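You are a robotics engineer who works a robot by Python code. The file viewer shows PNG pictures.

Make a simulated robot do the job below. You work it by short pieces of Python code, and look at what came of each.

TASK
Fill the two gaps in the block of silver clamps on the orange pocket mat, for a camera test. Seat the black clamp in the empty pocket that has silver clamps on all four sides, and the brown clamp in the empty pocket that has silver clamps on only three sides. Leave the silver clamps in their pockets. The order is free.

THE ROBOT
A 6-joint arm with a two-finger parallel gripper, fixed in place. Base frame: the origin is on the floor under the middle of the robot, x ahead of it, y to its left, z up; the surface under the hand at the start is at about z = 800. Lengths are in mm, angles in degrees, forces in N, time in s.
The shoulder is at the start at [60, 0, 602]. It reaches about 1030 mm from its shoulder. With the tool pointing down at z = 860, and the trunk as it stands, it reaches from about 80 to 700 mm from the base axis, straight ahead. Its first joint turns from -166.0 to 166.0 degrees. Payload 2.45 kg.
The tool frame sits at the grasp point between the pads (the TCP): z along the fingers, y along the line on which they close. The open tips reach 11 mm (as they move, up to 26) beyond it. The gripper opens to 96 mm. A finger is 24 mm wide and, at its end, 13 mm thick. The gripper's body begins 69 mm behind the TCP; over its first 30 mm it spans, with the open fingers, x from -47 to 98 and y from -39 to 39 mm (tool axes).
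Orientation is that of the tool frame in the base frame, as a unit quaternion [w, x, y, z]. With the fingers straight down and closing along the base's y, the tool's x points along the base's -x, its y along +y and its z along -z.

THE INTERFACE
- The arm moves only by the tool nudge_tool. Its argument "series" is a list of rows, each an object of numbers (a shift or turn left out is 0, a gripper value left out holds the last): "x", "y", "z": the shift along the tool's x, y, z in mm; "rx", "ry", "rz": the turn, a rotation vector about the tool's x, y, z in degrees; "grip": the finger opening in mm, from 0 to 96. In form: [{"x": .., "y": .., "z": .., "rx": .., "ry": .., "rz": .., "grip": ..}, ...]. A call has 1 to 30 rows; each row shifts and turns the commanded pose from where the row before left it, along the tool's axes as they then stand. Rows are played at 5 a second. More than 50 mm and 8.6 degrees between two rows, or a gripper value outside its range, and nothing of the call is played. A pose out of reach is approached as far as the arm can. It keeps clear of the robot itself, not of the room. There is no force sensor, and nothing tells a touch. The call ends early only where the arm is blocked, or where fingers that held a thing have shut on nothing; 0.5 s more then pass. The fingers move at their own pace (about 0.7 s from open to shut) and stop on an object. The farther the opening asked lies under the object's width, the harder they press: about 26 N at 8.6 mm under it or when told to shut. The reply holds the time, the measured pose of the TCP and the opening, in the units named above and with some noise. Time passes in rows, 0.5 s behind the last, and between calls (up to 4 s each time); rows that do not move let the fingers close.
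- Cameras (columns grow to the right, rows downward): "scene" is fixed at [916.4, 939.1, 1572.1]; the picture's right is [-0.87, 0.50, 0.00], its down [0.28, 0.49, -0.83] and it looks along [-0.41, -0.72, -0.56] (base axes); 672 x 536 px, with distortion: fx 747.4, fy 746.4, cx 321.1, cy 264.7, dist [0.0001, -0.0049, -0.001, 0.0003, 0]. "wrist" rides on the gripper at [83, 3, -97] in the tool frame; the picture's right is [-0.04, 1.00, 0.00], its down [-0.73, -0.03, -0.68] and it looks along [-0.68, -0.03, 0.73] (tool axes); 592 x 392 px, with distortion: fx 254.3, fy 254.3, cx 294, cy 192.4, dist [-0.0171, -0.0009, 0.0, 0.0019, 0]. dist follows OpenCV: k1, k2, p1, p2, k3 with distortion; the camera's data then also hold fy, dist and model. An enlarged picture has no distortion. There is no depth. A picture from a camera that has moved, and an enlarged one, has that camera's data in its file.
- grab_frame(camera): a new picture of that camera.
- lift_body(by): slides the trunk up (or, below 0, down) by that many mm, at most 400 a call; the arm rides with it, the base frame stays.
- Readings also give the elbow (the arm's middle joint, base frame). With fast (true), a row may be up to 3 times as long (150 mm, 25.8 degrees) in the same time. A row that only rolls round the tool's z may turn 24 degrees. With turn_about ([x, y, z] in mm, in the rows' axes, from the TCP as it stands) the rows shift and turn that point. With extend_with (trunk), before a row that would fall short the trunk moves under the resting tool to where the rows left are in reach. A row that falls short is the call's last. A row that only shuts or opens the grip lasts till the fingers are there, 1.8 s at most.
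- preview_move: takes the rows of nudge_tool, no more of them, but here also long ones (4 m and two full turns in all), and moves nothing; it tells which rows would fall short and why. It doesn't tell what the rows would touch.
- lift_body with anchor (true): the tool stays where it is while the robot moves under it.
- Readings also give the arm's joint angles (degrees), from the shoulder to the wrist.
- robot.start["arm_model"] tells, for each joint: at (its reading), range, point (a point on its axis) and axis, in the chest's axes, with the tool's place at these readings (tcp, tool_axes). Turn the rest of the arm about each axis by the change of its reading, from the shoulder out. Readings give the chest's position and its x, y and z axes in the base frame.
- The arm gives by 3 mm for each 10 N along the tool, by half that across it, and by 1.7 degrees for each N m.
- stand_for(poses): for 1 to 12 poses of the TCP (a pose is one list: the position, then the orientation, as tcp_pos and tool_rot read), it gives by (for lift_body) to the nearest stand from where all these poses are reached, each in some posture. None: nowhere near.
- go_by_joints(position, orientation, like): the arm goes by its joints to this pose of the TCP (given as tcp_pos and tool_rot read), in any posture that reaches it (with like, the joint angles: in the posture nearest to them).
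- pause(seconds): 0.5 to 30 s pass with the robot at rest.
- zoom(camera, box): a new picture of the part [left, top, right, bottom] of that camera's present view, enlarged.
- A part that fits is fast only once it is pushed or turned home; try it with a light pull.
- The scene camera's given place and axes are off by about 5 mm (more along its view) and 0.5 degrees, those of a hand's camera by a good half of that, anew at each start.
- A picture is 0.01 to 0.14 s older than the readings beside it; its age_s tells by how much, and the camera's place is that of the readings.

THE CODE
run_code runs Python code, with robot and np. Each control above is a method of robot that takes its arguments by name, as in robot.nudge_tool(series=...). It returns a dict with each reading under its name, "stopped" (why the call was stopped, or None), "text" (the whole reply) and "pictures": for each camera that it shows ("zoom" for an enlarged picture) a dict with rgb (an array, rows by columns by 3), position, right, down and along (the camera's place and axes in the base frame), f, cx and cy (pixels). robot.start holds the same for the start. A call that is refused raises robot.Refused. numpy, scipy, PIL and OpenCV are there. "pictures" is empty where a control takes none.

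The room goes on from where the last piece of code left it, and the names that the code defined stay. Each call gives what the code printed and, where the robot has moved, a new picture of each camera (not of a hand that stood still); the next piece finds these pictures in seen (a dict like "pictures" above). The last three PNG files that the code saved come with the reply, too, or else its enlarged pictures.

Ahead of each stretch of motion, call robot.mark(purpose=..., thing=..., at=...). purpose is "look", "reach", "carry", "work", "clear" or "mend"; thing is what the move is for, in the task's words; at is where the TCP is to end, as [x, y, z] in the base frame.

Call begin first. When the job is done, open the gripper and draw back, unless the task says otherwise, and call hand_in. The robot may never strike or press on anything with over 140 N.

Request:
begin()

```text
The code runs in /workdir/runs/start0.
clock: 0.0
tcp_pos: [437.3, -104.3, 995.4]
tool_rot: [0.003, -0.001, 1.0, -0.002]
finger_gap: 96.1
joint angles: [15.5, 2.9, 0.0, 61.6, -0.1, 115.2, -15.6]
elbow: [119.0, -17.8, 1014.6]
trunk travel left (down, up): [-137.0, 13.0]
chest position: [-0.0, -0.3, 603.5]
chest axes: [[1.0, -0.0002, 0.0], [0.0002, 1.0, 0.0], [0.0, 0.0, 1.0]]
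at 0 s; pictures: scene, wrist
```

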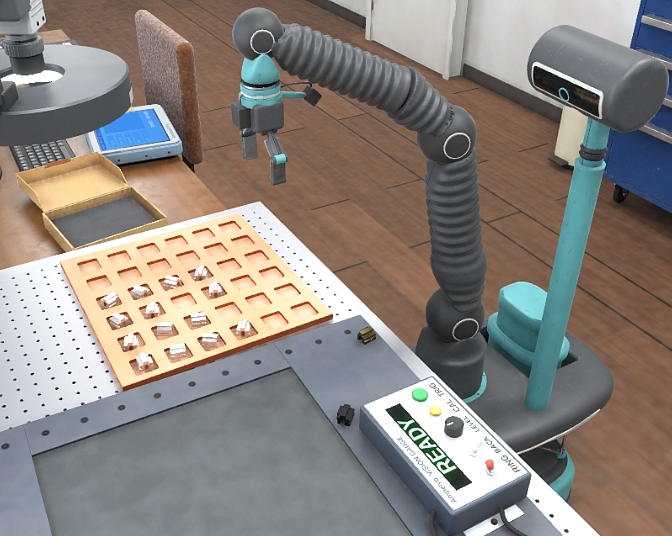

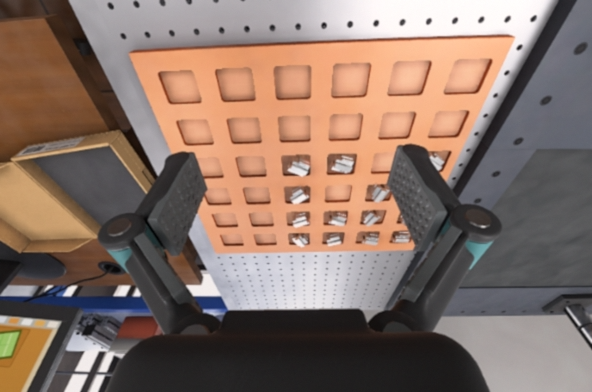

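```python
from PIL import Image
print(robot.start.keys())
for k,v in robot.start.items():
    if k!='pictures': print(k,v)
for c,p in robot.start['pictures'].items():
    print(c,{k:v for k,v in p.items() if k!='rgb'})
def Z(cam,box,name):
    r=robot.zoom(camera=cam,box=box)
    p=r['pictures']['zoom']
    Image.fromarray(p['rgb']).save(name)
    print(name,p['rgb'].shape,{k:v for k,v in p.items() if k!='rgb'})
    return p
z1=Z('scene',[50,190,350,400],'z1.png')
z2=Z('scene',[335,310,400,360],'z2.png')
z3=Z('scene',[315,390,380,440],'z3.png')
```

```text
dict_keys(['stopped', 'text', 'clock', 'tcp_pos', 'tool_rot', 'finger_gap', 'joint angles', 'elbow', 'trunk travel left (down, up)', 'chest position', 'chest axes', 'pictures', 'arm_model'])
stopped None
text clock: 0.0
tcp_pos: [437.3, -104.3, 995.4]
tool_rot: [0.003, -0.001, 1.0, -0.002]
finger_gap: 96.1
joint angles: [15.5, 2.9, 0.0, 61.6, -0.1, 115.2, -15.6]
elbow: [119.0, -17.8, 1014.6]
trunk travel left (down, up): [-137.0, 13.0]
chest position: [-0.0, -0.3, 603.5]
chest axes: [[1.0, -0.0002, 0.0], [0.0002, 1.0, 0.0], [0.0, 0.0, 1.0]]
clock 0.0
tcp_pos [437.3, -104.3, 995.4]
tool_rot [0.003, -0.001, 1.0, -0.002]
finger_gap 96.1
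joint angles [15.5, 2.9, 0.0, 61.6, -0.1, 115.2, -15.6]
elbow [119.0, -17.8, 1014.6]
trunk travel left (down, up) [-137.0, 13.0]
chest position [-0.0, -0.3, 603.5]
chest axes [[1.0, -0.0002, 0.0], [0.0002, 1.0, 0.0], [0.0, 0.0, 1.0]]
arm_model {'at': [15.47, 2.9, 0.0, 61.62, -0.13, 115.16, -15.6], 'range': [[-164.0, 164.0], [-84.0, 118.0], [0.0, 0.0], [2.0, 147.0], [-164.0, 164.0], [-115.0, 115.0], [-172.0, 172.0]], 'point': [[60.0, 0.0, -174.9], [60.0, 0.0, 0.1], [66.1, -1.7, 124.7], [118.8, -16.3, 413.5], [209.1, -41.3, 502.5], [436.3, -104.2, 614.9], [436.6, -104.5, 544.9]], 'axis': [[0.0, 0.0, -1.0], [0.2668, 0.9638, 0.0001], [0.0, 0.0, 0.0], [0.2668, 0.9638, 0.0001], [0.87, -0.2409, 0.4303], [0.2677, 0.9635, -0.0019], [0.0049, -0.0034, -1.0]], 'slides': [False, False, False, False, False, False, False], 'tcp': [437.3, -105.0, 393.3], 'tool_axes': [[-1.0, -0.0013, -0.0049], [-0.0012, 1.0, -0.0034], [0.0049, -0.0034, -1.0]]}
scene {'position': array([ 916.4,  939.1, 1572.1]), 'right': array([-0.8685,  0.4956,  0.    ]), 'down': array([ 0.2779,  0.487 , -0.828 ]), 'along': array([-0.4104, -0.7192, -0.5607]), 'f': 747.4, 'cx': 321.1, 'cy': 264.7, 'fy': 746.4, 'dist': array([ 0.0001, -0.0049, -0.001 ,  0.0003,  0.    ]), 'model': 'radial', 'age_s': 0.111}
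wrist {'position': array([ 354.9, -101.4, 1091.9]), 'right': array([ 0.0401,  0.9992, -0.0039]), 'down': array([ 0.7306, -0.0267,  0.6823]), 'along': array([ 0.6817, -0.0302, -0.7311]), 'f': 254.3, 'cx': 294.0, 'cy': 192.4, 'fy': 254.3, 'dist': array([-0.0171, -0.0009,  0.    ,  0.0019,  0.    ]), 'model': 'radial', 'age_s': 0.116}
z1.png (538, 672, 3) {'position': array([ 916.4,  939.1, 1572.1]), 'right': array([-0.8685,  0.4956,  0.    ]), 'down': array([ 0.2779,  0.487 , -0.828 ]), 'along': array([-0.4104, -0.7192, -0.5607]), 'f': 1673.2, 'cx': 607.3, 'cy': 200.5, 'age_s': 0.111}
z2.png (538, 672, 3) {'position': array([ 916.4,  939.1, 1572.1]), 'right': array([-0.8685,  0.4956,  0.    ]), 'down': array([ 0.2779,  0.487 , -0.828 ]), 'along': array([-0.4104, -0.7192, -0.5607]), 'f': 7726.6, 'cx': -143.7, 'cy': -459.5, 'age_s': 0.111}
z3.png (538, 672, 3) {'position': array([ 916.4,  939.1, 1572.1]), 'right': array([-0.8685,  0.4956,  0.    ]), 'down': array([ 0.2779,  0.487 , -0.828 ]), 'along': array([-0.4104, -0.7192, -0.5607]), 'f': 7716.6, 'cx': 63.3, 'cy': -1286.1, 'age_s': 0.111}
at 0 s; pictures: z1.png, z2.png, z3.png
```

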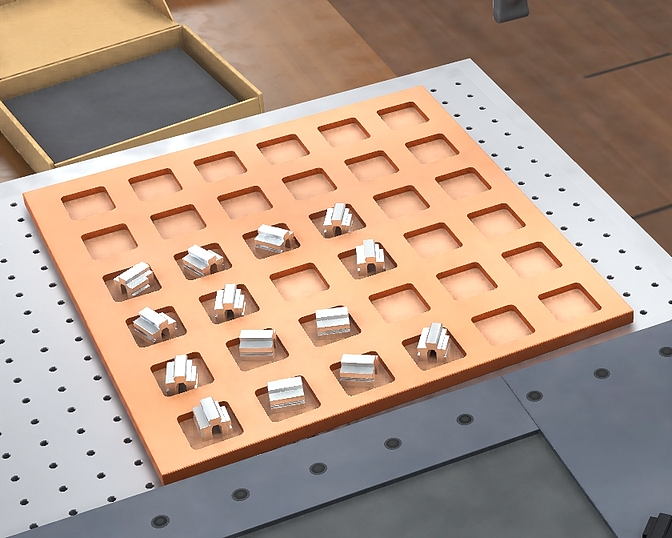

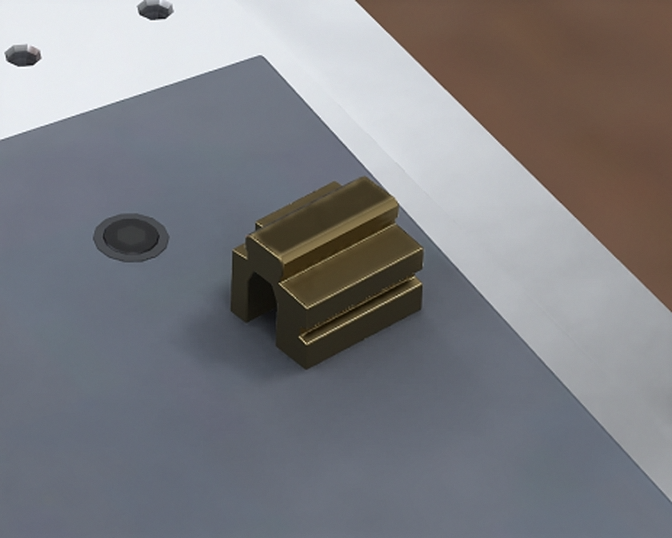

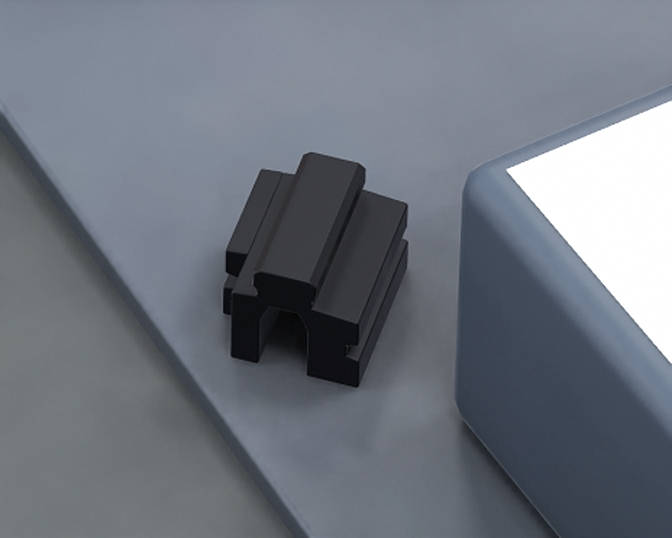

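```python
z4=Z('wrist',[110,10,530,290],'z4.png')
z5=Z('scene',[150,260,270,356],'z5.png')
z6=Z('scene',[270,290,560,520],'z6.png')
```

```text
z4.png (393, 592, 3) {'position': array([ 354.9, -101.4, 1091.9]), 'right': array([ 0.0401,  0.9992, -0.0039]), 'down': array([ 0.7306, -0.0267,  0.6823]), 'along': array([ 0.6817, -0.0302, -0.7311]), 'f': 349.3, 'cx': 260.1, 'cy': 256.3, 'age_s': 0.116}
z5.png (538, 672, 3) {'position': array([ 916.4,  939.1, 1572.1]), 'right': array([-0.8685,  0.4956,  0.    ]), 'down': array([ 0.2779,  0.487 , -0.828 ]), 'along': array([-0.4104, -0.7192, -0.5607]), 'f': 4175.0, 'cx': 956.8, 'cy': 26.2, 'age_s': 0.111}
z6.png (538, 672, 3) {'position': array([ 916.4,  939.1, 1572.1]), 'right': array([-0.8685,  0.4956,  0.    ]), 'down': array([ 0.2779,  0.487 , -0.828 ]), 'along': array([-0.4104, -0.7192, -0.5607]), 'f': 1730.5, 'cx': 118.5, 'cy': -57.0, 'age_s': 0.111}
at 0 s; pictures: z4.png, z5.png, z6.png
```

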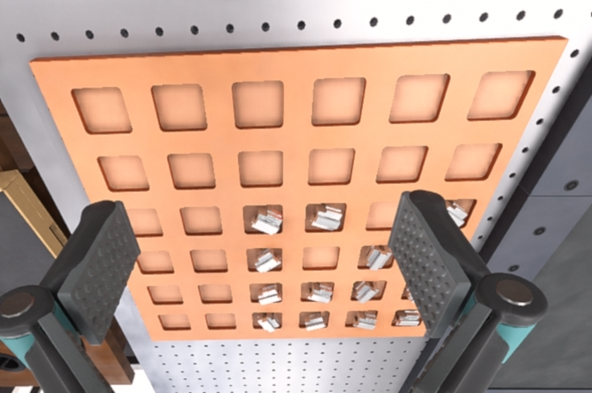

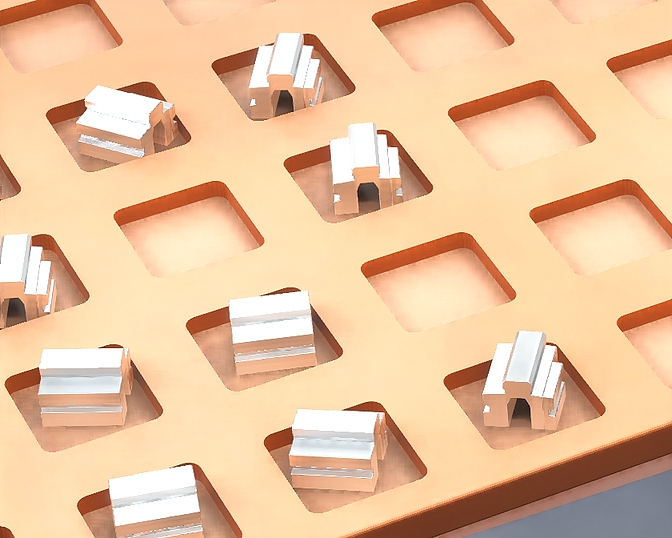

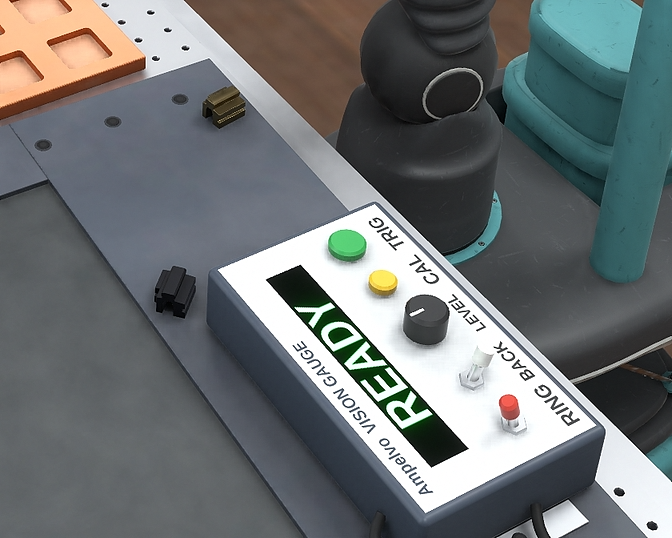

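```python
import cv2
from scipy.spatial.transform import Rotation as Rot
from scipy.optimize import least_squares
np.set_printoptions(precision=2,suppress=True)
def ray(p,u,v):
    if 'dist' in p:
        K=np.array([[p['f'],0,p['cx']],[0,p['fy'],p['cy']],[0,0,1]])
        x,y=cv2.undistortPoints(np.array([[[u,v]]],float),K,np.array(p['dist'])).ravel()
    else:
        x,y=(u-p['cx'])/p['f'],(v-p['cy'])/p['f']
    d=p['right']*x+p['down']*y+p['along']
    return np.array(p['position'],float),d/np.linalg.norm(d)
def onz(p,u,v,z):
    o,d=ray(p,u,v); return o+d*(z-o[2])/d[2]
def proj(p,X):
    X=np.atleast_2d(np.array(X,float))-p['position']
    c=np.stack([X@p['right'],X@p['down'],X@p['along']],1)
    if 'dist' in p:
        K=np.array([[p['f'],0,p['cx']],[0,p['fy'],p['cy']],[0,0,1]])
        return cv2.projectPoints(c,np.zeros(3),np.zeros(3),K,np.array(p['dist']))[0].reshape(-1,2)
    return np.stack([c[:,0]/c[:,2]*p['f']+p['cx'],c[:,1]/c[:,2]*p['f']+p['cy']],1)
def tri(*rs):
    A=np.zeros((3,3));b=np.zeros(3)
    for o,d in rs:
        M=np.eye(3)-np.outer(d,d);A+=M;b+=M@o
    X=np.linalg.solve(A,b)
    return X,[np.linalg.norm(np.cross(X-o,d)) for o,d in rs]
for a,b in [((422,85),(30,61)),((634,311),(568,38)),((23,193),(151,340)),((300,281),(321,258)),((403,116),(102,110)),((569,301),(501,95)),((89,202),(174,321))]:
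    print(tri(ray(z1,*a),ray(z4,*b)))
print('holes'); 
for z in (800,805,810):
    print(z,'brown',[onz(z2,*q,z) for q in [(307,368),(422,309),(232,311)]])
    print(z,'black',[onz(z3,*q,z) for q in [(359,387),(231,357),(407,268)]])
```

```text
(array([ 416.74, -268.65,  818.07]), [np.float64(1.2667725363820932), np.float64(1.2667725363822024)])
(array([417.18, 104.62, 815.84]), [np.float64(0.4005804481343323), np.float64(0.4005804481343562)])
(array([ 768.99, -273.03,  815.6 ]), [np.float64(1.5091577880462388), np.float64(1.509157788046204)])
(array([617.29, -47.87, 817.45]), [np.float64(1.411492106574025), np.float64(1.4114921065740227)])
(array([ 452.66, -229.94,  816.95]), [np.float64(1.1081606634070231), np.float64(1.1081606634071008)])
(array([453.31,  73.3 , 817.89]), [np.float64(1.3918392422373929), np.float64(1.3918392422373254)])
(array([ 726.07, -231.65,  816.33]), [np.float64(2.0107359290596634), np.float64(2.010735929059783)])
holes
800 brown [array([403.59, 180.37, 800.  ]), array([380.48, 177.3 , 800.  ]), array([406.38, 163.08, 800.  ])]
800 black [array([516.46, 318.88, 800.  ]), array([528.68, 305.57, 800.  ]), array([499.16, 303.29, 800.  ])]
805 brown [array([406.91, 185.28, 805.  ]), array([383.95, 182.23, 805.  ]), array([409.68, 168.1 , 805.  ])]
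805 black [array([519.05, 322.89, 805.  ]), array([531.19, 309.68, 805.  ]), array([501.86, 307.41, 805.  ])]
810 brown [array([410.23, 190.19, 810.  ]), array([387.42, 187.17, 810.  ]), array([412.99, 173.13, 810.  ])]
810 black [array([521.64, 326.91, 810.  ]), array([533.7 , 313.78, 810.  ]), array([504.56, 311.53, 810.  ])]
at 0 s; pictures: none, as the robot has not moved
```

```python
z7=Z('scene',[215,105,320,189],'z7.png')
z8=Z('scene',[280,285,385,369],'z8.png')
z9=Z('wrist',[80,110,520,330],'z9.png')
tcp=np.array(robot.start['tcp_pos'])
for s in (-1,1):
    print(s,[proj(z7,tcp+np.array([dx,s*dy,-11])) for dx in(-12,12) for dy in (48,61)])
print('box', [onz(z6,*q,806) for q in [(209,325),(385,537)]])
```

```text
z7.png (538, 672, 3) {'position': array([ 916.4,  939.1, 1572.1]), 'right': array([-0.87,  0.5 ,  0.  ]), 'down': array([ 0.28,  0.49, -0.83]), 'along': array([-0.41, -0.72, -0.56]), 'f': 4781.5, 'cx': 678.8, 'cy': 1022.3, 'age_s': 0.111}
z8.png (538, 672, 3) {'position': array([ 916.4,  939.1, 1572.1]), 'right': array([-0.87,  0.5 ,  0.  ]), 'down': array([ 0.28,  0.49, -0.83]), 'along': array([-0.41, -0.72, -0.56]), 'f': 4772.0, 'cx': 263.0, 'cy': -129.7, 'age_s': 0.111}
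z9.png (393, 592, 3) {'position': array([ 354.9, -101.4, 1091.9]), 'right': array([ 0.04,  1.  , -0.  ]), 'down': array([ 0.73, -0.03,  0.68]), 'along': array([ 0.68, -0.03, -0.73]), 'f': 335.5, 'cx': 289.4, 'cy': 158.8, 'age_s': 0.116}
-1 [array([[263.23, 363.31]]), array([[242.92, 345.12]]), array([[183.79, 382.76]]), array([[163.89, 364.29]])]
1 [array([[422.65, 506.09]]), array([[445.61, 526.65]]), array([[340.05, 527.76]]), array([[362.56, 548.65]])]
box [array([509.92, 335.5 , 806.  ]), array([509.5 , 507.76, 806.  ])]
at 0 s; pictures: z7.png, z8.png, z9.png
```

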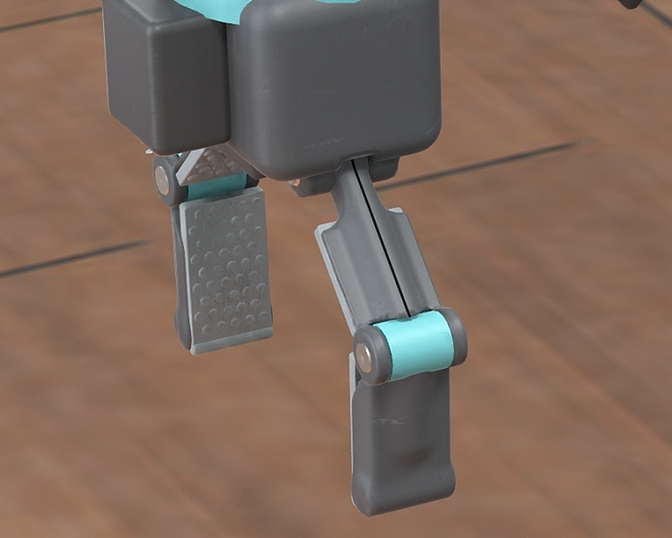

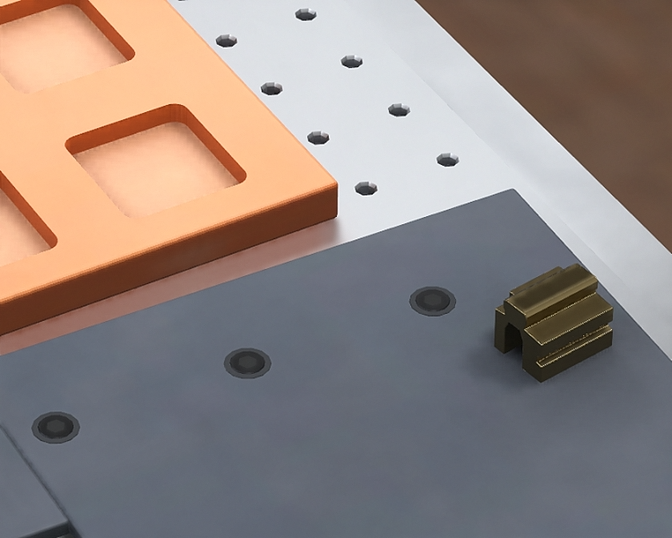

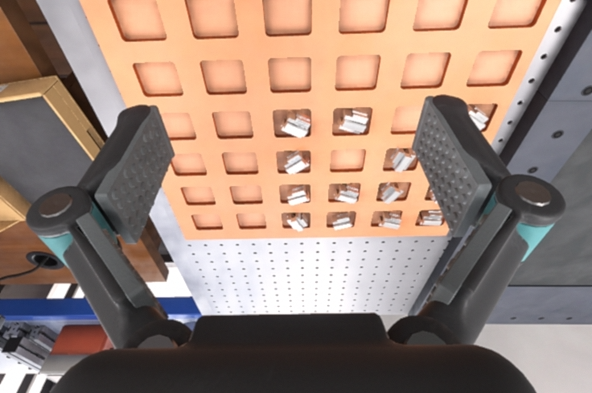

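```python
w1=Z('wrist',[440,20,592,120],'w1.png')
w2=Z('wrist',[110,30,262,130],'w2.png')
w3=Z('wrist',[275,140,425,240],'w3.png')
```

```text
w1.png (393, 592, 3) {'position': array([ 354.9, -101.4, 1091.9]), 'right': array([ 0.04,  1.  , -0.  ]), 'down': array([ 0.73, -0.03,  0.68]), 'along': array([ 0.68, -0.03, -0.73]), 'f': 938.6, 'cx': -540.8, 'cy': 659.1, 'age_s': 0.116}
w2.png (393, 592, 3) {'position': array([ 354.9, -101.4, 1091.9]), 'right': array([ 0.04,  1.  , -0.  ]), 'down': array([ 0.73, -0.03,  0.68]), 'along': array([ 0.68, -0.03, -0.73]), 'f': 964.1, 'cx': 713.7, 'cy': 628.9, 'age_s': 0.116}
w3.png (393, 592, 3) {'position': array([ 354.9, -101.4, 1091.9]), 'right': array([ 0.04,  1.  , -0.  ]), 'down': array([ 0.73, -0.03,  0.68]), 'along': array([ 0.68, -0.03, -0.73]), 'f': 994.6, 'cx': 76.3, 'cy': 205.7, 'age_s': 0.116}
at 0 s; pictures: w1.png, w2.png, w3.png
```

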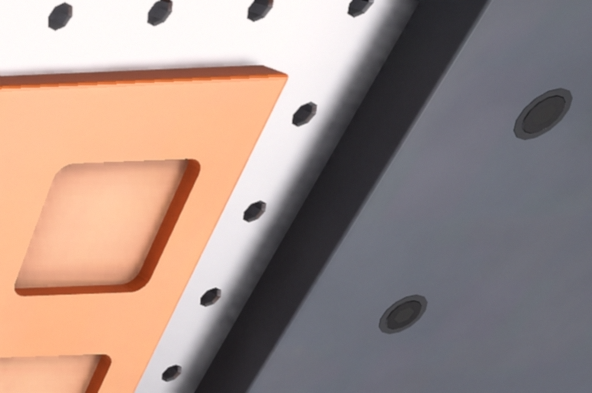

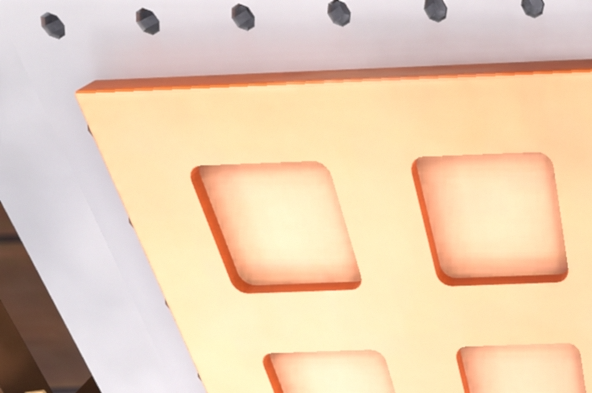

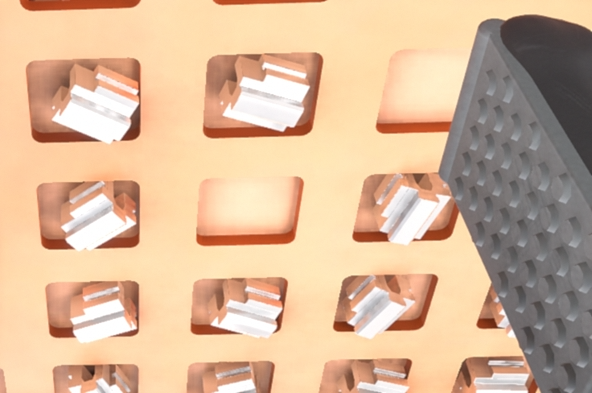

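```python
w4=Z('wrist',[195,180,345,280],'w4.png')
z10=Z('scene',[50,235,162,325],'z10.png')
z11=Z('scene',[180,190,292,280],'z11.png')
```

```text
w4.png (393, 592, 3) {'position': array([ 354.9, -101.4, 1091.9]), 'right': array([ 0.04,  1.  , -0.  ]), 'down': array([ 0.73, -0.03,  0.68]), 'along': array([ 0.68, -0.03, -0.73]), 'f': 992.0, 'cx': 390.9, 'cy': 48.4, 'age_s': 0.116}
z10.png (538, 672, 3) {'position': array([ 916.4,  939.1, 1572.1]), 'right': array([-0.87,  0.5 ,  0.  ]), 'down': array([ 0.28,  0.49, -0.83]), 'along': array([-0.41, -0.72, -0.56]), 'f': 4451.5, 'cx': 1617.5, 'cy': 176.9, 'age_s': 0.111}
z11.png (538, 672, 3) {'position': array([ 916.4,  939.1, 1572.1]), 'right': array([-0.87,  0.5 ,  0.  ]), 'down': array([ 0.28,  0.49, -0.83]), 'along': array([-0.41, -0.72, -0.56]), 'f': 4459.8, 'cx': 843.8, 'cy': 446.1, 'age_s': 0.111}
at 0 s; pictures: w4.png, z10.png, z11.png
```

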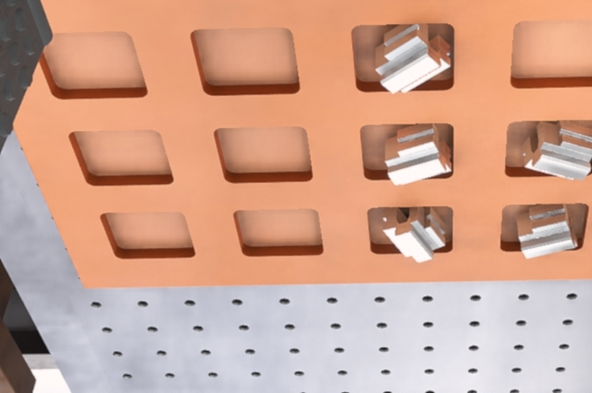

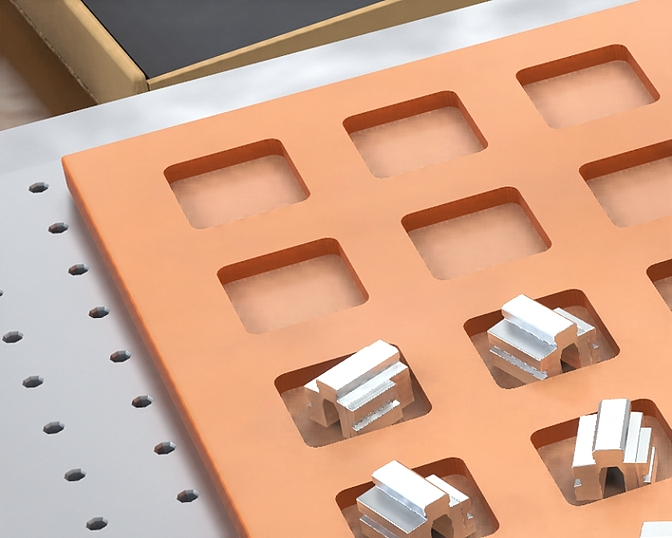

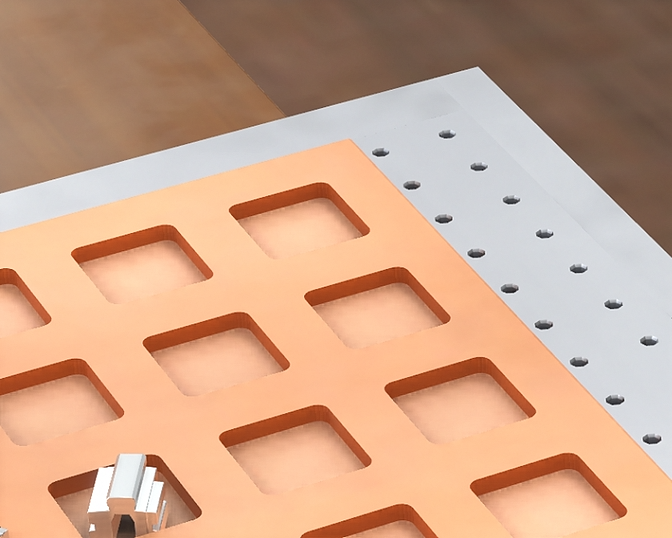

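```python
w5=Z('wrist',[80,135,270,261],'w5.png')
w6=Z('wrist',[340,132,530,258],'w6.png')
z12=Z('scene',[325,365,445,461],'z12.png')
```

```text
w5.png (393, 592, 3) {'position': array([ 354.9, -101.4, 1091.9]), 'right': array([ 0.04,  1.  , -0.  ]), 'down': array([ 0.73, -0.03,  0.68]), 'along': array([ 0.68, -0.03, -0.73]), 'f': 775.0, 'cx': 665.1, 'cy': 178.6, 'age_s': 0.116}
w6.png (393, 592, 3) {'position': array([ 354.9, -101.4, 1091.9]), 'right': array([ 0.04,  1.  , -0.  ]), 'down': array([ 0.73, -0.03,  0.68]), 'along': array([ 0.68, -0.03, -0.73]), 'f': 780.9, 'cx': -141.2, 'cy': 188.0, 'age_s': 0.116}
z12.png (538, 672, 3) {'position': array([ 916.4,  939.1, 1572.1]), 'right': array([-0.87,  0.5 ,  0.  ]), 'down': array([ 0.28,  0.49, -0.83]), 'along': array([-0.41, -0.72, -0.56]), 'f': 4175.0, 'cx': -21.1, 'cy': -561.2, 'age_s': 0.111}
at 0 s; pictures: w5.png, w6.png, z12.png
```

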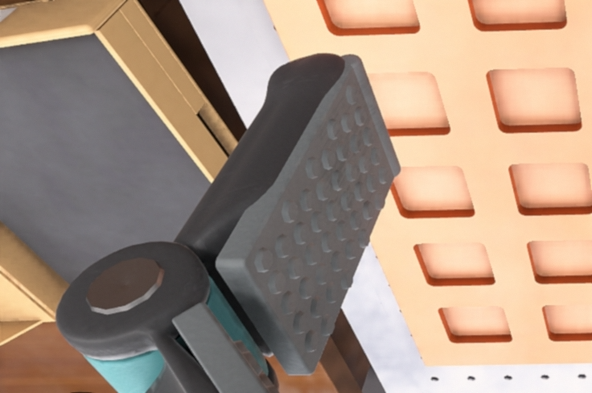

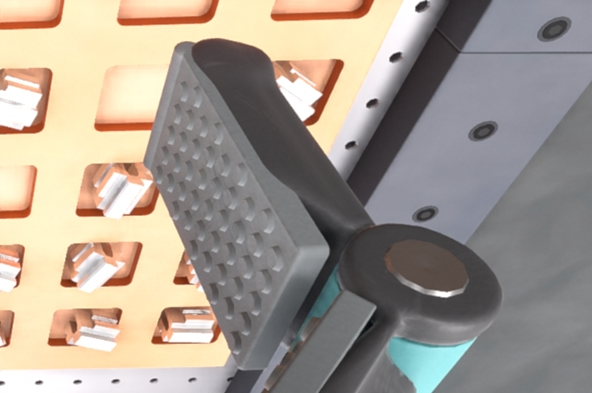

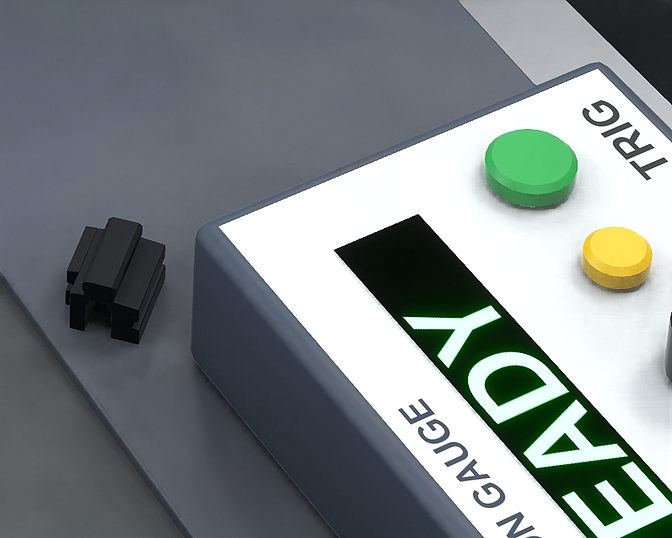

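```python
def Rq(q): return Rot.from_quat([q[1],q[2],q[3],q[0]]).as_matrix()
def corr(p,e):
    R=np.stack([p['right'],p['down'],p['along']],1)
    U,_,Vt=np.linalg.svd(R);R=U@Vt
    q=dict(p);q['position']=np.array(p['position'])+R@e[:3]
    R2=R@Rot.from_rotvec(np.radians(e[3:6])).as_matrix()
    q['right'],q['down'],q['along']=R2.T
    return q
def isscene(p): return p['position'][2]>1500
# name: (level, [(pic,u,v)...])
P={'A':('m',[(w1,288,75),(z8,337,182)]),'Ab':('t',[(w1,262,65),(z8,337,217)]),
'B':('m',[(w2,76,92),(z11,351,139)]),'C':('m',[(w4,83,288),(z10,62,157)]),
's1':('p',[(w1,543,114),(z8,432,300),(z2,131,237)]),'s2':('p',[(w1,402.5,314),(z8,247,363)]),'s3':('p',[(w6,554,28.5),(z8,55,427)]),
's4':('p',[(w6,483,131),(z1,465,419)]),'s5':('p',[(w6,425,213),(z1,393,443)])}
for i,(a,b) in enumerate([((53,25),(380,152)),((148,21),(411,185)),((243,17),(443,218)),((339,12),(476,253)),((435,8),(509,288))]): P['h%d'%i]=('t',[(w2,*a),(z11,*b)])
for i,(a,b) in enumerate([((96,304),(38,187)),((190,302),(78,269)),((284,301),(120,356)),((380,299),(164,448)),((428,298),(187,496))]): P['g%d'%i]=('t',[(w4,*a),(z10,*b)])
T0=(np.array(robot.start['tcp_pos']),Rq(robot.start['tool_rot']))
FO=[('pin',1,-1,w5,126,286),('pin',1,1,w6,426,268),('pin',-1,1,z7,363,357),('pin',-1,-1,z7,161,179),
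('tip',1,-1,w5,357,56),('tip',-1,-1,w5,400,170),('tip',1,1,w6,178,44),('tip',-1,1,w6,144,163),('tip',1,-1,z7,272,336),('tip',-1,-1,z7,194,354)]
def BA(verbose=True):
    global ES,EW,LV,PT
    names=list(P); lv0={'t':800,'m':811,'p':822}
    x0=np.r_[np.zeros(12),800,811,822,14,60,-38,11.5,49,11,np.concatenate([onz(*P[n][1][0],lv0[P[n][0]])[:2] for n in names])]
    def res(x):
        es,ew=x[:6],x[6:12]; lv=dict(zip('tmp',x[12:15])); r=[]
        cache={}
        def C(p):
            if id(p) not in cache: cache[id(p)]=corr(p,es if isscene(p) else ew)
            return cache[id(p)]
        for i,n in enumerate(names):
            X=np.r_[x[21+2*i:23+2*i],lv[P[n][0]]]
            for p,u,v in P[n][1]: r+=list((proj(C(p),X)[0]-(u,v))/1.0)
        for k,sx,sy,p,u,v in FO:
            a=(x[15:18] if k=='pin' else x[18:21])*[sx,sy,1]
            r+=list((proj(C(p),T0[0]+T0[1]@a)[0]-(u,v))/(1.5 if k=='pin' else 3))
        r+=list(es/[4,4,7,.4,.4,.4])+list(ew/[2,2,3,.25,.25,.25])+[(x[18]-11.5)/.7,(x[19]-48.8)/.7,(x[20]-11)/.7]
        return np.array(r)
    s=least_squares(res,x0,loss='soft_l1',f_scale=2)
    sd=np.sqrt(np.diag(np.linalg.inv(s.jac.T@s.jac)))
    ES,EW=s.x[:6],s.x[6:12];LV=dict(zip('tmp',s.x[12:15]))
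    PT={n:np.r_[s.x[21+2*i:23+2*i],LV[P[n][0]]] for i,n in enumerate(names)}
    print('ES',ES,sd[:6]);print('EW',EW,sd[6:12]);print(LV,sd[12:15],s.x[15:21]);print('rms',np.sqrt(np.mean(s.fun**2)),'max',np.abs(s.fun).max())
    if verbose: print(PT); print(s.fun)
BA()
def CC(p): return corr(p,ES if isscene(p) else EW)
z=LV['p']
print('brown',[onz(CC(z2),*q,z) for q in [(307,368),(422,309),(232,311)]])
print('black',[onz(CC(z3),*q,z) for q in [(359,387),(231,357),(407,268)]])
print('box', [onz(CC(z6),*q,z) for q in [(209,325),(385,537)]])
```

```text
ES [-1.72  4.82 -5.67 -0.11  0.13 -0.56] [2.78 2.06 7.49 0.07 0.11 0.09]
EW [-0.76  1.93 10.45  1.55  0.43 -0.09] [0.44 0.59 1.03 0.12 0.19 0.09]
{'t': np.float64(797.837839835193), 'm': np.float64(808.6471643420012), 'p': np.float64(816.5919863673738)} [1.46 1.41 1.43] [ 11.06  59.21 -34.61  11.53  47.11  10.86]
rms 2.8140146885329105 max 23.083696278402158
{'A': array([417.14, 106.48, 808.65]), 'Ab': array([416.96, 106.85, 797.84]), 'B': array([ 418.42, -268.1 ,  808.65]), 'C': array([ 773.35, -265.84,  808.65]), 's1': array([425.53, 168.02, 816.59]), 's2': array([477.48, 166.4 , 816.59]), 's3': array([529.16, 164.41, 816.59]), 's4': array([578.9 , 161.11, 816.59]), 's5': array([630.82, 159.24, 816.59]), 'h0': array([ 405.45, -273.28,  797.84]), 'h1': array([ 405.39, -248.53,  797.84]), 'h2': array([ 405.29, -223.9 ,  797.84]), 'h3': array([ 405.05, -199.06,  797.84]), 'h4': array([ 405.02, -174.44,  797.84]), 'g0': array([ 782.77, -265.69,  797.84]), 'g1': array([ 782.22, -218.09,  797.84]), 'g2': array([ 781.89, -170.02,  797.84]), 'g3': array([ 781.86, -121.18,  797.84]), 'g4': array([781.85, -96.61, 797.84])}
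[-0.12 -0.68 -0.59  0.75  0.47  0.42 -0.01 -0.89 -0.17 -0.38 -0.49  1.
  0.5  23.08  0.58 -0.92 -3.95 -4.51  0.52  1.32 -0.21  1.39 -0.04  0.06
  0.08 -0.    0.94  3.72  0.34 -1.38  0.32  2.55  1.66 -3.14  0.46  7.12
  1.45 -3.44 -0.04  0.53  0.75 -0.5   0.09  0.44  0.6  -0.81  0.14  0.14
  0.16 -0.54  0.35  0.17  0.12 -1.26  0.41  0.13  0.03 -1.32 -2.71 -0.72
  0.06  6.94 -2.32 -1.27 -0.03  3.68 -0.4  -2.6  -0.4   0.62  1.56 -2.62
 -0.85 -1.1   3.02 -2.64 -1.02 -1.74 -0.29  1.02  0.38 -0.52 -1.25  0.1
  3.07  3.04  0.17 -0.18 -0.9   0.14 -0.43 -0.36  0.31 -0.05 -2.04  0.14
 -1.42 -0.07 -0.43  1.21 -0.81 -0.26  0.33 -1.4  -0.38  0.97  3.48  6.19
  1.72 -0.37  0.04 -2.42 -0.2 ]
brown [array([418.18, 206.97, 816.59]), array([395.53, 203.75, 816.59]), array([421.04, 190.23, 816.59])]
black [array([527.84, 342.53, 816.59]), array([539.9 , 329.72, 816.59]), array([510.99, 327.23, 816.59])]
box [array([518.23, 353.99, 816.59]), array([516.64, 522.91, 816.59])]
at 0 s; pictures: none, as the robot has not moved
```

```python
for i,(a,b) in enumerate([((237,302),(12,337)),((284,301),(33,381)),((332,300),(53,427)),((380,299),(75,475)),((428,298),(96,523))]): P['g%d'%i]=('t',[(w4,*a),(z10,*b)])
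BA()
z=LV['p']
print('brown',[onz(CC(z2),*q,z) for q in [(307,368),(422,309),(232,311)]])
print('black',[onz(CC(z3),*q,z) for q in [(359,387),(231,357),(407,268)]])
print('box', [onz(CC(z6),*q,z) for q in [(209,325),(385,537)]])
```

```text
ES [ 1.08  6.56 -0.43 -0.01 -0.15 -0.15] [2.42 1.71 6.46 0.06 0.1  0.07]
EW [-0.   -1.36  5.62 -0.24  0.07 -0.08] [0.34 0.56 0.89 0.07 0.14 0.08]
{'t': np.float64(799.2325447248229), 'm': np.float64(810.6247075462684), 'p': np.float64(819.2502302400353)} [1.34 1.29 1.28] [ 13.08  60.99 -36.21  11.98  48.62  10.59]
rms 0.36419356545487686 max 1.8743909645301742
{'A': array([421.08, 105.72, 810.62]), 'Ab': array([421.08, 106.06, 799.23]), 'B': array([ 421.01, -270.13,  810.62]), 'C': array([ 774.67, -271.08,  810.62]), 's1': array([430.15, 167.96, 819.25]), 's2': array([481.65, 166.19, 819.25]), 's3': array([533.  , 164.3 , 819.25]), 's4': array([584.44, 162.6 , 819.25]), 's5': array([635.5 , 160.6 , 819.25]), 'h0': array([ 408.23, -275.49,  799.23]), 'h1': array([ 408.27, -250.5 ,  799.23]), 'h2': array([ 408.27, -225.65,  799.23]), 'h3': array([ 408.13, -200.6 ,  799.23]), 'h4': array([ 408.18, -175.8 ,  799.23]), 'g0': array([ 807.92, -200.76,  799.23]), 'g1': array([ 807.66, -175.97,  799.23]), 'g2': array([ 807.85, -150.92,  799.23]), 'g3': array([ 807.77, -125.62,  799.23]), 'g4': array([ 807.94, -100.84,  799.23])}
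[ 0.16 -0.03 -0.19 -0.13 -0.23 -0.16  0.06  0.36  0.1  -0.44 -0.59  0.19
  0.51 -0.62 -0.26 -0.52 -0.28 -0.27  0.49  0.46 -0.27 -0.01  0.2   0.09
 -0.11 -0.2   0.01  0.5   0.22 -0.17  0.01 -0.12 -0.14  0.08  0.01  0.17
  0.14 -0.1  -0.1   0.26  0.35  0.01 -0.04  0.23  0.31 -0.16 -0.07 -0.03
 -0.02  0.23  0.12  0.06  0.05 -0.37  0.11  0.06  0.05 -0.33  0.05 -0.07
 -0.03 -0.04  0.04 -0.19 -0.06 -0.02 -0.23  0.16  0.1   0.2   0.05  0.21
  0.04 -0.06 -0.49  0.54  0.26  0.36 -0.05  0.31  0.01 -0.17  0.04 -0.13
 -0.09  0.5   0.29  0.15 -0.18 -0.33 -0.14 -0.18  0.28 -0.43 -0.09 -0.18
 -0.52  0.03  0.27  1.64 -0.06 -0.02 -0.37 -0.37 -0.   -0.68  1.87 -0.94
  0.26 -0.31  0.69 -0.26 -0.59]
brown [array([423.2 , 207.16, 819.25]), array([400.82, 204.1 , 819.25]), array([425.96, 190.44, 819.25])]
black [array([532.  , 341.65, 819.25]), array([543.87, 328.82, 819.25]), array([515.3 , 326.5 , 819.25])]
box [array([522.53, 353.12, 819.25]), array([521.47, 521.17, 819.25])]
at 0 s; pictures: none, as the robot has not moved
```

```python
def hgt(p,base,u,v):
    o,d=ray(CC(p),u,v); t=(base[:2]-o[:2])@d[:2]/(d[:2]@d[:2]); return (o+t*d)[2]-base[2]
def onplane(p,u,v,X0,n):
    o,d=ray(CC(p),u,v); return o+d*((X0-o)@n)/(d@n)
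z=LV['p']
for nm,p,b,fr,top in [('brown',z2,[(307,368),(422,309),(232,311)],[(306,308),(233,251),(252,233),(277,251),(282,263),(304,345),(306,334)],[(252,233),(277,251),(365,177),(390,196)]),
                  ('black',z3,[(359,387),(407,268),(231,357)],[(359,323),(232,292),(259,272),(311,283),(316,290),(359,361),(359,345),(283,309)],[(259,272),(311,283),(306,152),(358,163)])]:
    B=[onz(CC(p),*q,z) for q in b]; ax=B[0]-B[1];L=np.linalg.norm(ax);ax/=L; w=B[2]-B[0];W=np.linalg.norm(w);w/=W
    print(nm,'L',L,'W',W,'ang',np.degrees(np.arctan2(ax[1],ax[0])),np.degrees(np.arctan2(w[1],w[0]))+90)
    F=[onplane(p,*q,B[0],ax)-B[0] for q in fr]; print([(round(f@w,1),round(f[2],1)) for f in F])
    h=(F[2][2]+F[3][2])/2
    tp=np.array([onz(CC(p),*q,z+h) for q in top]);print(tp,tp.mean(0))
    if nm=='black': print('lug',[((onz(CC(p),*q,z+F[0][2])-B[0])@w,(onz(CC(p),*q,z+F[0][2])-B[0])@ax) for q in [(226,251),(262,169)]])
b0=onz(CC(z12),194,360,z);print('box',b0,hgt(z12,b0,200,228))
print([onz(CC(z12),*q,z+42) for q in [(219,226),(599,69),(470,537)]])
# rectified mat views
def rect(p,z,x0,x1,y0,y1,s=4):
    xs=np.arange(x0,x1,1/s);ys=np.arange(y0,y1,1/s)
    X,Y=np.meshgrid(xs,ys,indexing='ij')
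    uv=proj(CC(p),np.stack([X.ravel(),Y.ravel(),np.full(X.size,z)],1)).reshape(*X.shape,2).astype(np.float32)
    return cv2.remap(p['rgb'],uv[...,0],uv[...,1],cv2.INTER_CUBIC)
Image.fromarray(rect(z5,LV['m'],520,670,-100,60)).save('r1.png')
Image.fromarray(rect(w3,LV['m'],520,670,-100,60)).save('r2.png')
e=onz(CC(z8),120,121,LV['m']);print('depth',hgt(z8,e,120,141))
```

```text
brown L 22.58100375197521 W 16.949064622077607 ang 7.788427314462702 9.393926966287651
[(np.float64(0.8), np.float64(11.0)), (np.float64(17.8), np.float64(10.9)), (np.float64(13.6), np.float64(17.0)), (np.float64(7.8), np.float64(17.4)), (np.float64(6.6), np.float64(15.9)), (np.float64(0.9), np.float64(3.9)), (np.float64(0.6), np.float64(6.2))]
[[425.15 193.86 836.44]
 [424.15 199.26 836.44]
 [403.34 190.96 836.44]
 [402.52 196.62 836.44]] [413.79 195.17 836.44]
black L 22.5479761615269 W 17.4840347574242 ang 42.215512515053646 42.79538671113073
[(np.float64(0.3), np.float64(11.7)), (np.float64(17.6), np.float64(11.8)), (np.float64(13.9), np.float64(16.6)), (np.float64(6.9), np.float64(16.9)), (np.float64(6.2), np.float64(15.8)), (np.float64(0.1), np.float64(4.8)), (np.float64(0.2), np.float64(7.7)), (np.float64(10.6), np.float64(10.9))]
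[[541.43 331.43 835.97]
 [536.56 336.44 835.97]
 [524.86 315.72 835.97]
 [519.92 320.84 835.97]] [530.69 326.11 835.97]
lug [(np.float64(20.450451222002513), np.float64(-6.884680718354876)), (np.float64(20.20833598234282), np.float64(-22.74443957731155))]
box [523.14 352.63 819.25] 44.04984351878386
[array([517.66, 352.61, 861.25]), array([407.28, 352.97, 861.25]), array([520.5 , 459.17, 861.25])]
depth -6.585000027495994
at 0 s; pictures: r1.png, r2.png
```

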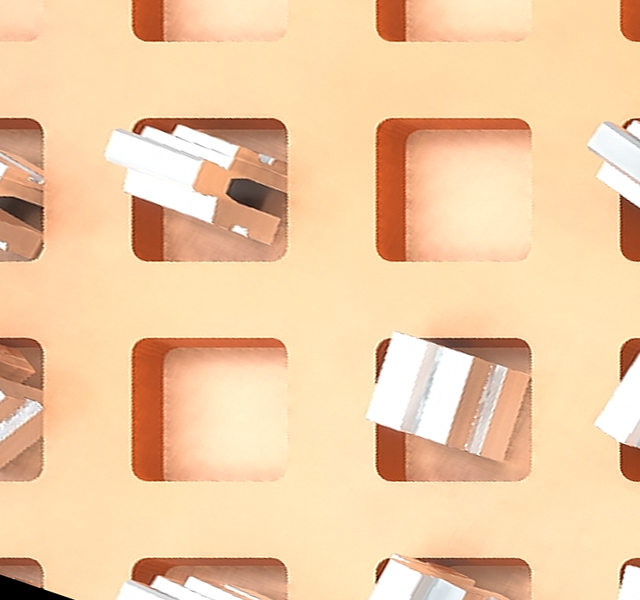

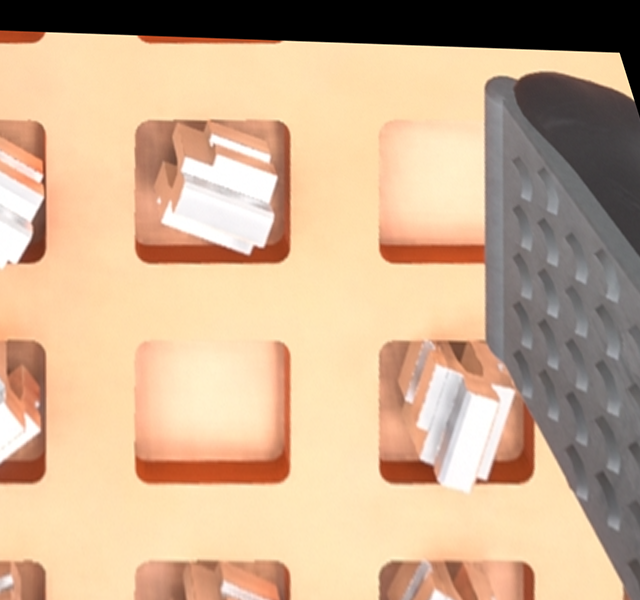

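```python
from scipy.spatial.transform import Slerp
RD=np.diag([-1.,1,-1])
def Ry(yaw): return Rot.from_euler('z',yaw,degrees=True).as_matrix()@RD
last=robot.start
def pose(r): return np.array(r['tcp_pos'],float),Rq(r['tool_rot'])
def bez(pts,n=400):
    t=np.linspace(0,1,n)[:,None,None];Q=np.array(pts,float)[None]
    while Q.shape[1]>1: Q=(1-t)*Q[:,:-1]+t*Q[:,1:]
    return Q[:,0]
def plan(ctrl,yaw,grip=None,vmax=42,nmin=3,rspan=(0,1),gspan=(0,1),g0=None,start=None):
    p0,R0=start or pose(last)
    C=bez([p0]+list(ctrl)); S=np.r_[0,np.cumsum(np.linalg.norm(np.diff(C,axis=0),axis=1))]
    sl=Slerp([0,1],Rot.from_matrix([R0,Ry(yaw) if yaw is not None else R0]))
    for n in range(nmin,31):
        t=np.arange(1,n+1)/n; s=(1-np.cos(np.pi*t))/2
        rows=[];p,R=p0,R0;ok=True
        for si in s:
            q=np.array([np.interp(si*S[-1],S,C[:,k]) for k in range(3)])
            R1=sl(float(np.clip((si-rspan[0])/(rspan[1]-rspan[0]),0,1))).as_matrix()
            d=R.T@(q-p);rv=np.degrees(Rot.from_matrix(R.T@R1).as_rotvec())
            if np.linalg.norm(d)>vmax or np.linalg.norm(rv)>8.3: ok=False
            row=dict(zip(['x','y','z','rx','ry','rz'],map(float,np.r_[d,rv])))
            if grip is not None and si>=gspan[0]: row['grip']=float(grip)
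            rows.append(row);p,R=q,R1
        if ok: return rows
    raise ValueError
def go(rows):
    global last
    last=robot.nudge_tool(series=rows); print(last['text']); 
    p,R=pose(last); print('yaw,tilt',np.degrees(Rot.from_matrix(R@RD.T).as_rotvec()))
    return last
rows=plan([[500,200,990],[530.7,326.1,960],[530.7,326.1,900]],-47.5,grip=40,gspan=(0.3,1),vmax=48)
pv=robot.preview_move(series=rows);print(len(rows),pv['text'])
```

```text
16 would fall short: row 11 (row 11: joint 5 at its end (1 is at the shoulder); short by 20.0 mm and 2.0 degrees; another posture of the arm reaches the last pose; with extend_with the robot looks for a place from which the rows are in reach)
at 0 s; pictures: scene, wrist
```

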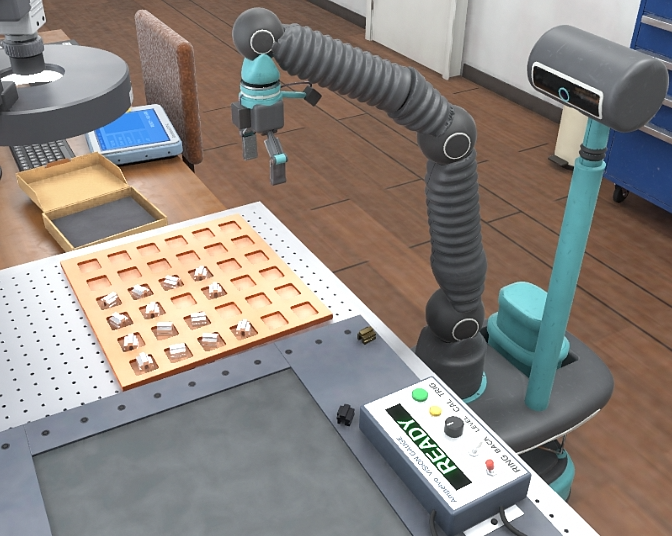

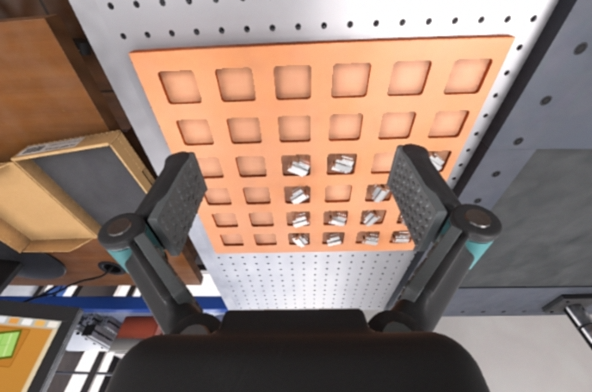

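```python
AM=robot.start['arm_model']
def fk(q):
    p=np.array(AM['tcp'],float);R=np.array(AM['tool_axes'],float).T
    for i in range(6,-1,-1):
        a=np.array(AM['axis'][i])
        if not a.any(): continue
        M=Rot.from_rotvec(a/np.linalg.norm(a)*np.radians(q[i]-AM['at'][i])).as_matrix();o=np.array(AM['point'][i])
        p=o+M@(p-o);R=M@R
    return p,R
def ik(p,R,cz=603.5):
    def f(q):
        a,b=fk(q);return np.r_[a+[0,0,cz]-p,300*Rot.from_matrix(b@R.T).as_rotvec(),q[2]]
    return least_squares(f,AM['at']).x
for p,y in [((530.7,326.1),-47.5),((622.6,-47.2),-90),((413.8,195.2),-82),((567.8,13.8),-90),((490,130),-25)]:
    for z in (840,870,900,930,960): print(p,z,ik(np.r_[p,z],Ry(y)))
```

```text
(530.7, 326.1) 840 [-34.72  22.64  -0.    59.92  -0.01  97.44  82.22]
(530.7, 326.1) 870 [-34.72  24.26  -0.    52.78  -0.01 102.97  82.22]
(530.7, 326.1) 900 [-34.72  26.84   0.    43.84  -0.01 109.33  82.22]
(530.7, 326.1) 930 [-34.72  31.48  -0.    30.79  -0.01 117.73  82.22]
(530.7, 326.1) 960 [-34.72  39.09  -0.    11.46  -0.01 128.7   82.22]
(622.6, -47.2) 840 [ 4.79 21.22 -0.   62.06 -0.01 96.72 85.21]
(622.6, -47.2) 870 [  4.79  22.71   0.    55.18  -0.01 102.11  85.21]
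(622.6, -47.2) 900 [  4.79  25.04   0.    46.76  -0.01 108.21  85.21]
(622.6, -47.2) 930 [  4.79  28.95   0.    35.22  -0.01 115.83  85.21]
(622.6, -47.2) 960 [  4.79  38.77   0.    11.45  -0.01 129.47  85.21]
(413.8, 195.2) 840 [-28.9   -2.74  -0.    92.66  -0.01  90.08 110.89]
(413.8, 195.2) 870 [-28.9   -2.14   0.    87.52  -0.01  94.62 110.89]
(413.8, 195.2) 900 [-28.9   -1.18   0.    81.92  -0.01  99.26 110.89]
(413.8, 195.2) 930 [-28.9    0.17  -0.    75.77  -0.01 104.06 110.89]
(413.8, 195.2) 960 [-28.9    1.98   0.    68.9   -0.01 109.12 110.89]
(567.8, 13.8) 840 [-1.56 12.13 -0.   74.93 -0.01 92.94 91.56]
(567.8, 13.8) 870 [-1.57 13.06 -0.   69.14 -0.01 97.8  91.56]
(567.8, 13.8) 900 [ -1.57  14.48  -0.    62.55  -0.01 102.97  91.56]
(567.8, 13.8) 930 [ -1.57  16.56   0.    54.81  -0.01 108.64  91.56]
(567.8, 13.8) 960 [ -1.57  19.64   0.    45.17  -0.01 115.19  91.56]
(490, 130) 840 [-16.83   3.57  -0.    85.65  -0.01  90.79  41.83]
(490, 130) 870 [-16.83   4.25  -0.    80.34  -0.01  95.42  41.83]
(490, 130) 900 [-16.83   5.32  -0.    74.47  -0.01 100.22  41.83]
(490, 130) 930 [-16.83   6.85   0.    67.89  -0.01 105.27  41.83]
(490, 130) 960 [-16.83   8.95   0.    60.34  -0.01 110.72  41.83]
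at 0 s; pictures: none, as the robot has not moved
```

```python
rows=plan([[480,120,950],[528,315,925],[530.7,326.1,895]],-47.5,grip=40,gspan=(0.3,1),vmax=48)
pv=robot.preview_move(series=rows);print(len(rows),pv['text'])
if 'fall short:' not in pv['text']:
    robot.mark(purpose='reach',thing='black clamp',at=[530.7,326.1,853.5])
    go(rows)
    T1=pose(last)
    a1=Z('wrist',[190,80,400,219],'a1.png')
    a2=Z('scene',[290,345,402,435],'a2.png')
    a3=Z('wrist',[150,110,450,309],'a3.png')
```

```text
15 every row is in reach
clock: 3.4
tcp_pos: [530.9, 327.6, 895.7]
tool_rot: [0.0, 0.403, 0.915, 0.0]
finger_gap: 39.6
joint angles: [-34.8, 26.9, 0.0, 44.3, 0.0, 108.8, 82.3]
elbow: [242.6, 128.2, 953.5]
joints allow a turn about the tool's z of: [90.0, -250.0]
trunk travel left (down, up): [-137.0, 13.0]
chest position: [-0.0, -0.2, 603.5]
chest axes: [[1.0, 0.0, -0.0001], [0.0, 1.0, -0.0003], [0.0001, 0.0003, 1.0]]
yaw,tilt [  0.     0.   -47.54]
a1.png (393, 592, 3) {'position': array([477.7, 391. , 993.6]), 'right': array([0.76, 0.65, 0.  ]), 'down': array([ 0.47, -0.56,  0.68]), 'along': array([ 0.44, -0.52, -0.73]), 'f': 712.3, 'cx': 294.1, 'cy': 317.5, 'age_s': 0.101}
a2.png (538, 672, 3) {'position': array([ 916.4,  939.1, 1572.1]), 'right': array([-0.87,  0.5 ,  0.  ]), 'down': array([ 0.28,  0.49, -0.83]), 'along': array([-0.41, -0.72, -0.56]), 'f': 4451.5, 'cx': 187.7, 'cy': -479.1, 'age_s': 0.129}
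a3.png (393, 592, 3) {'position': array([477.7, 391. , 993.6]), 'right': array([0.76, 0.65, 0.  ]), 'down': array([ 0.47, -0.56,  0.68]), 'along': array([ 0.44, -0.52, -0.73]), 'f': 496.2, 'cx': 285.2, 'cy': 162.2, 'age_s': 0.101}
at 3 s; pictures: scene, wrist, a1.png, a2.png, a3.png
```

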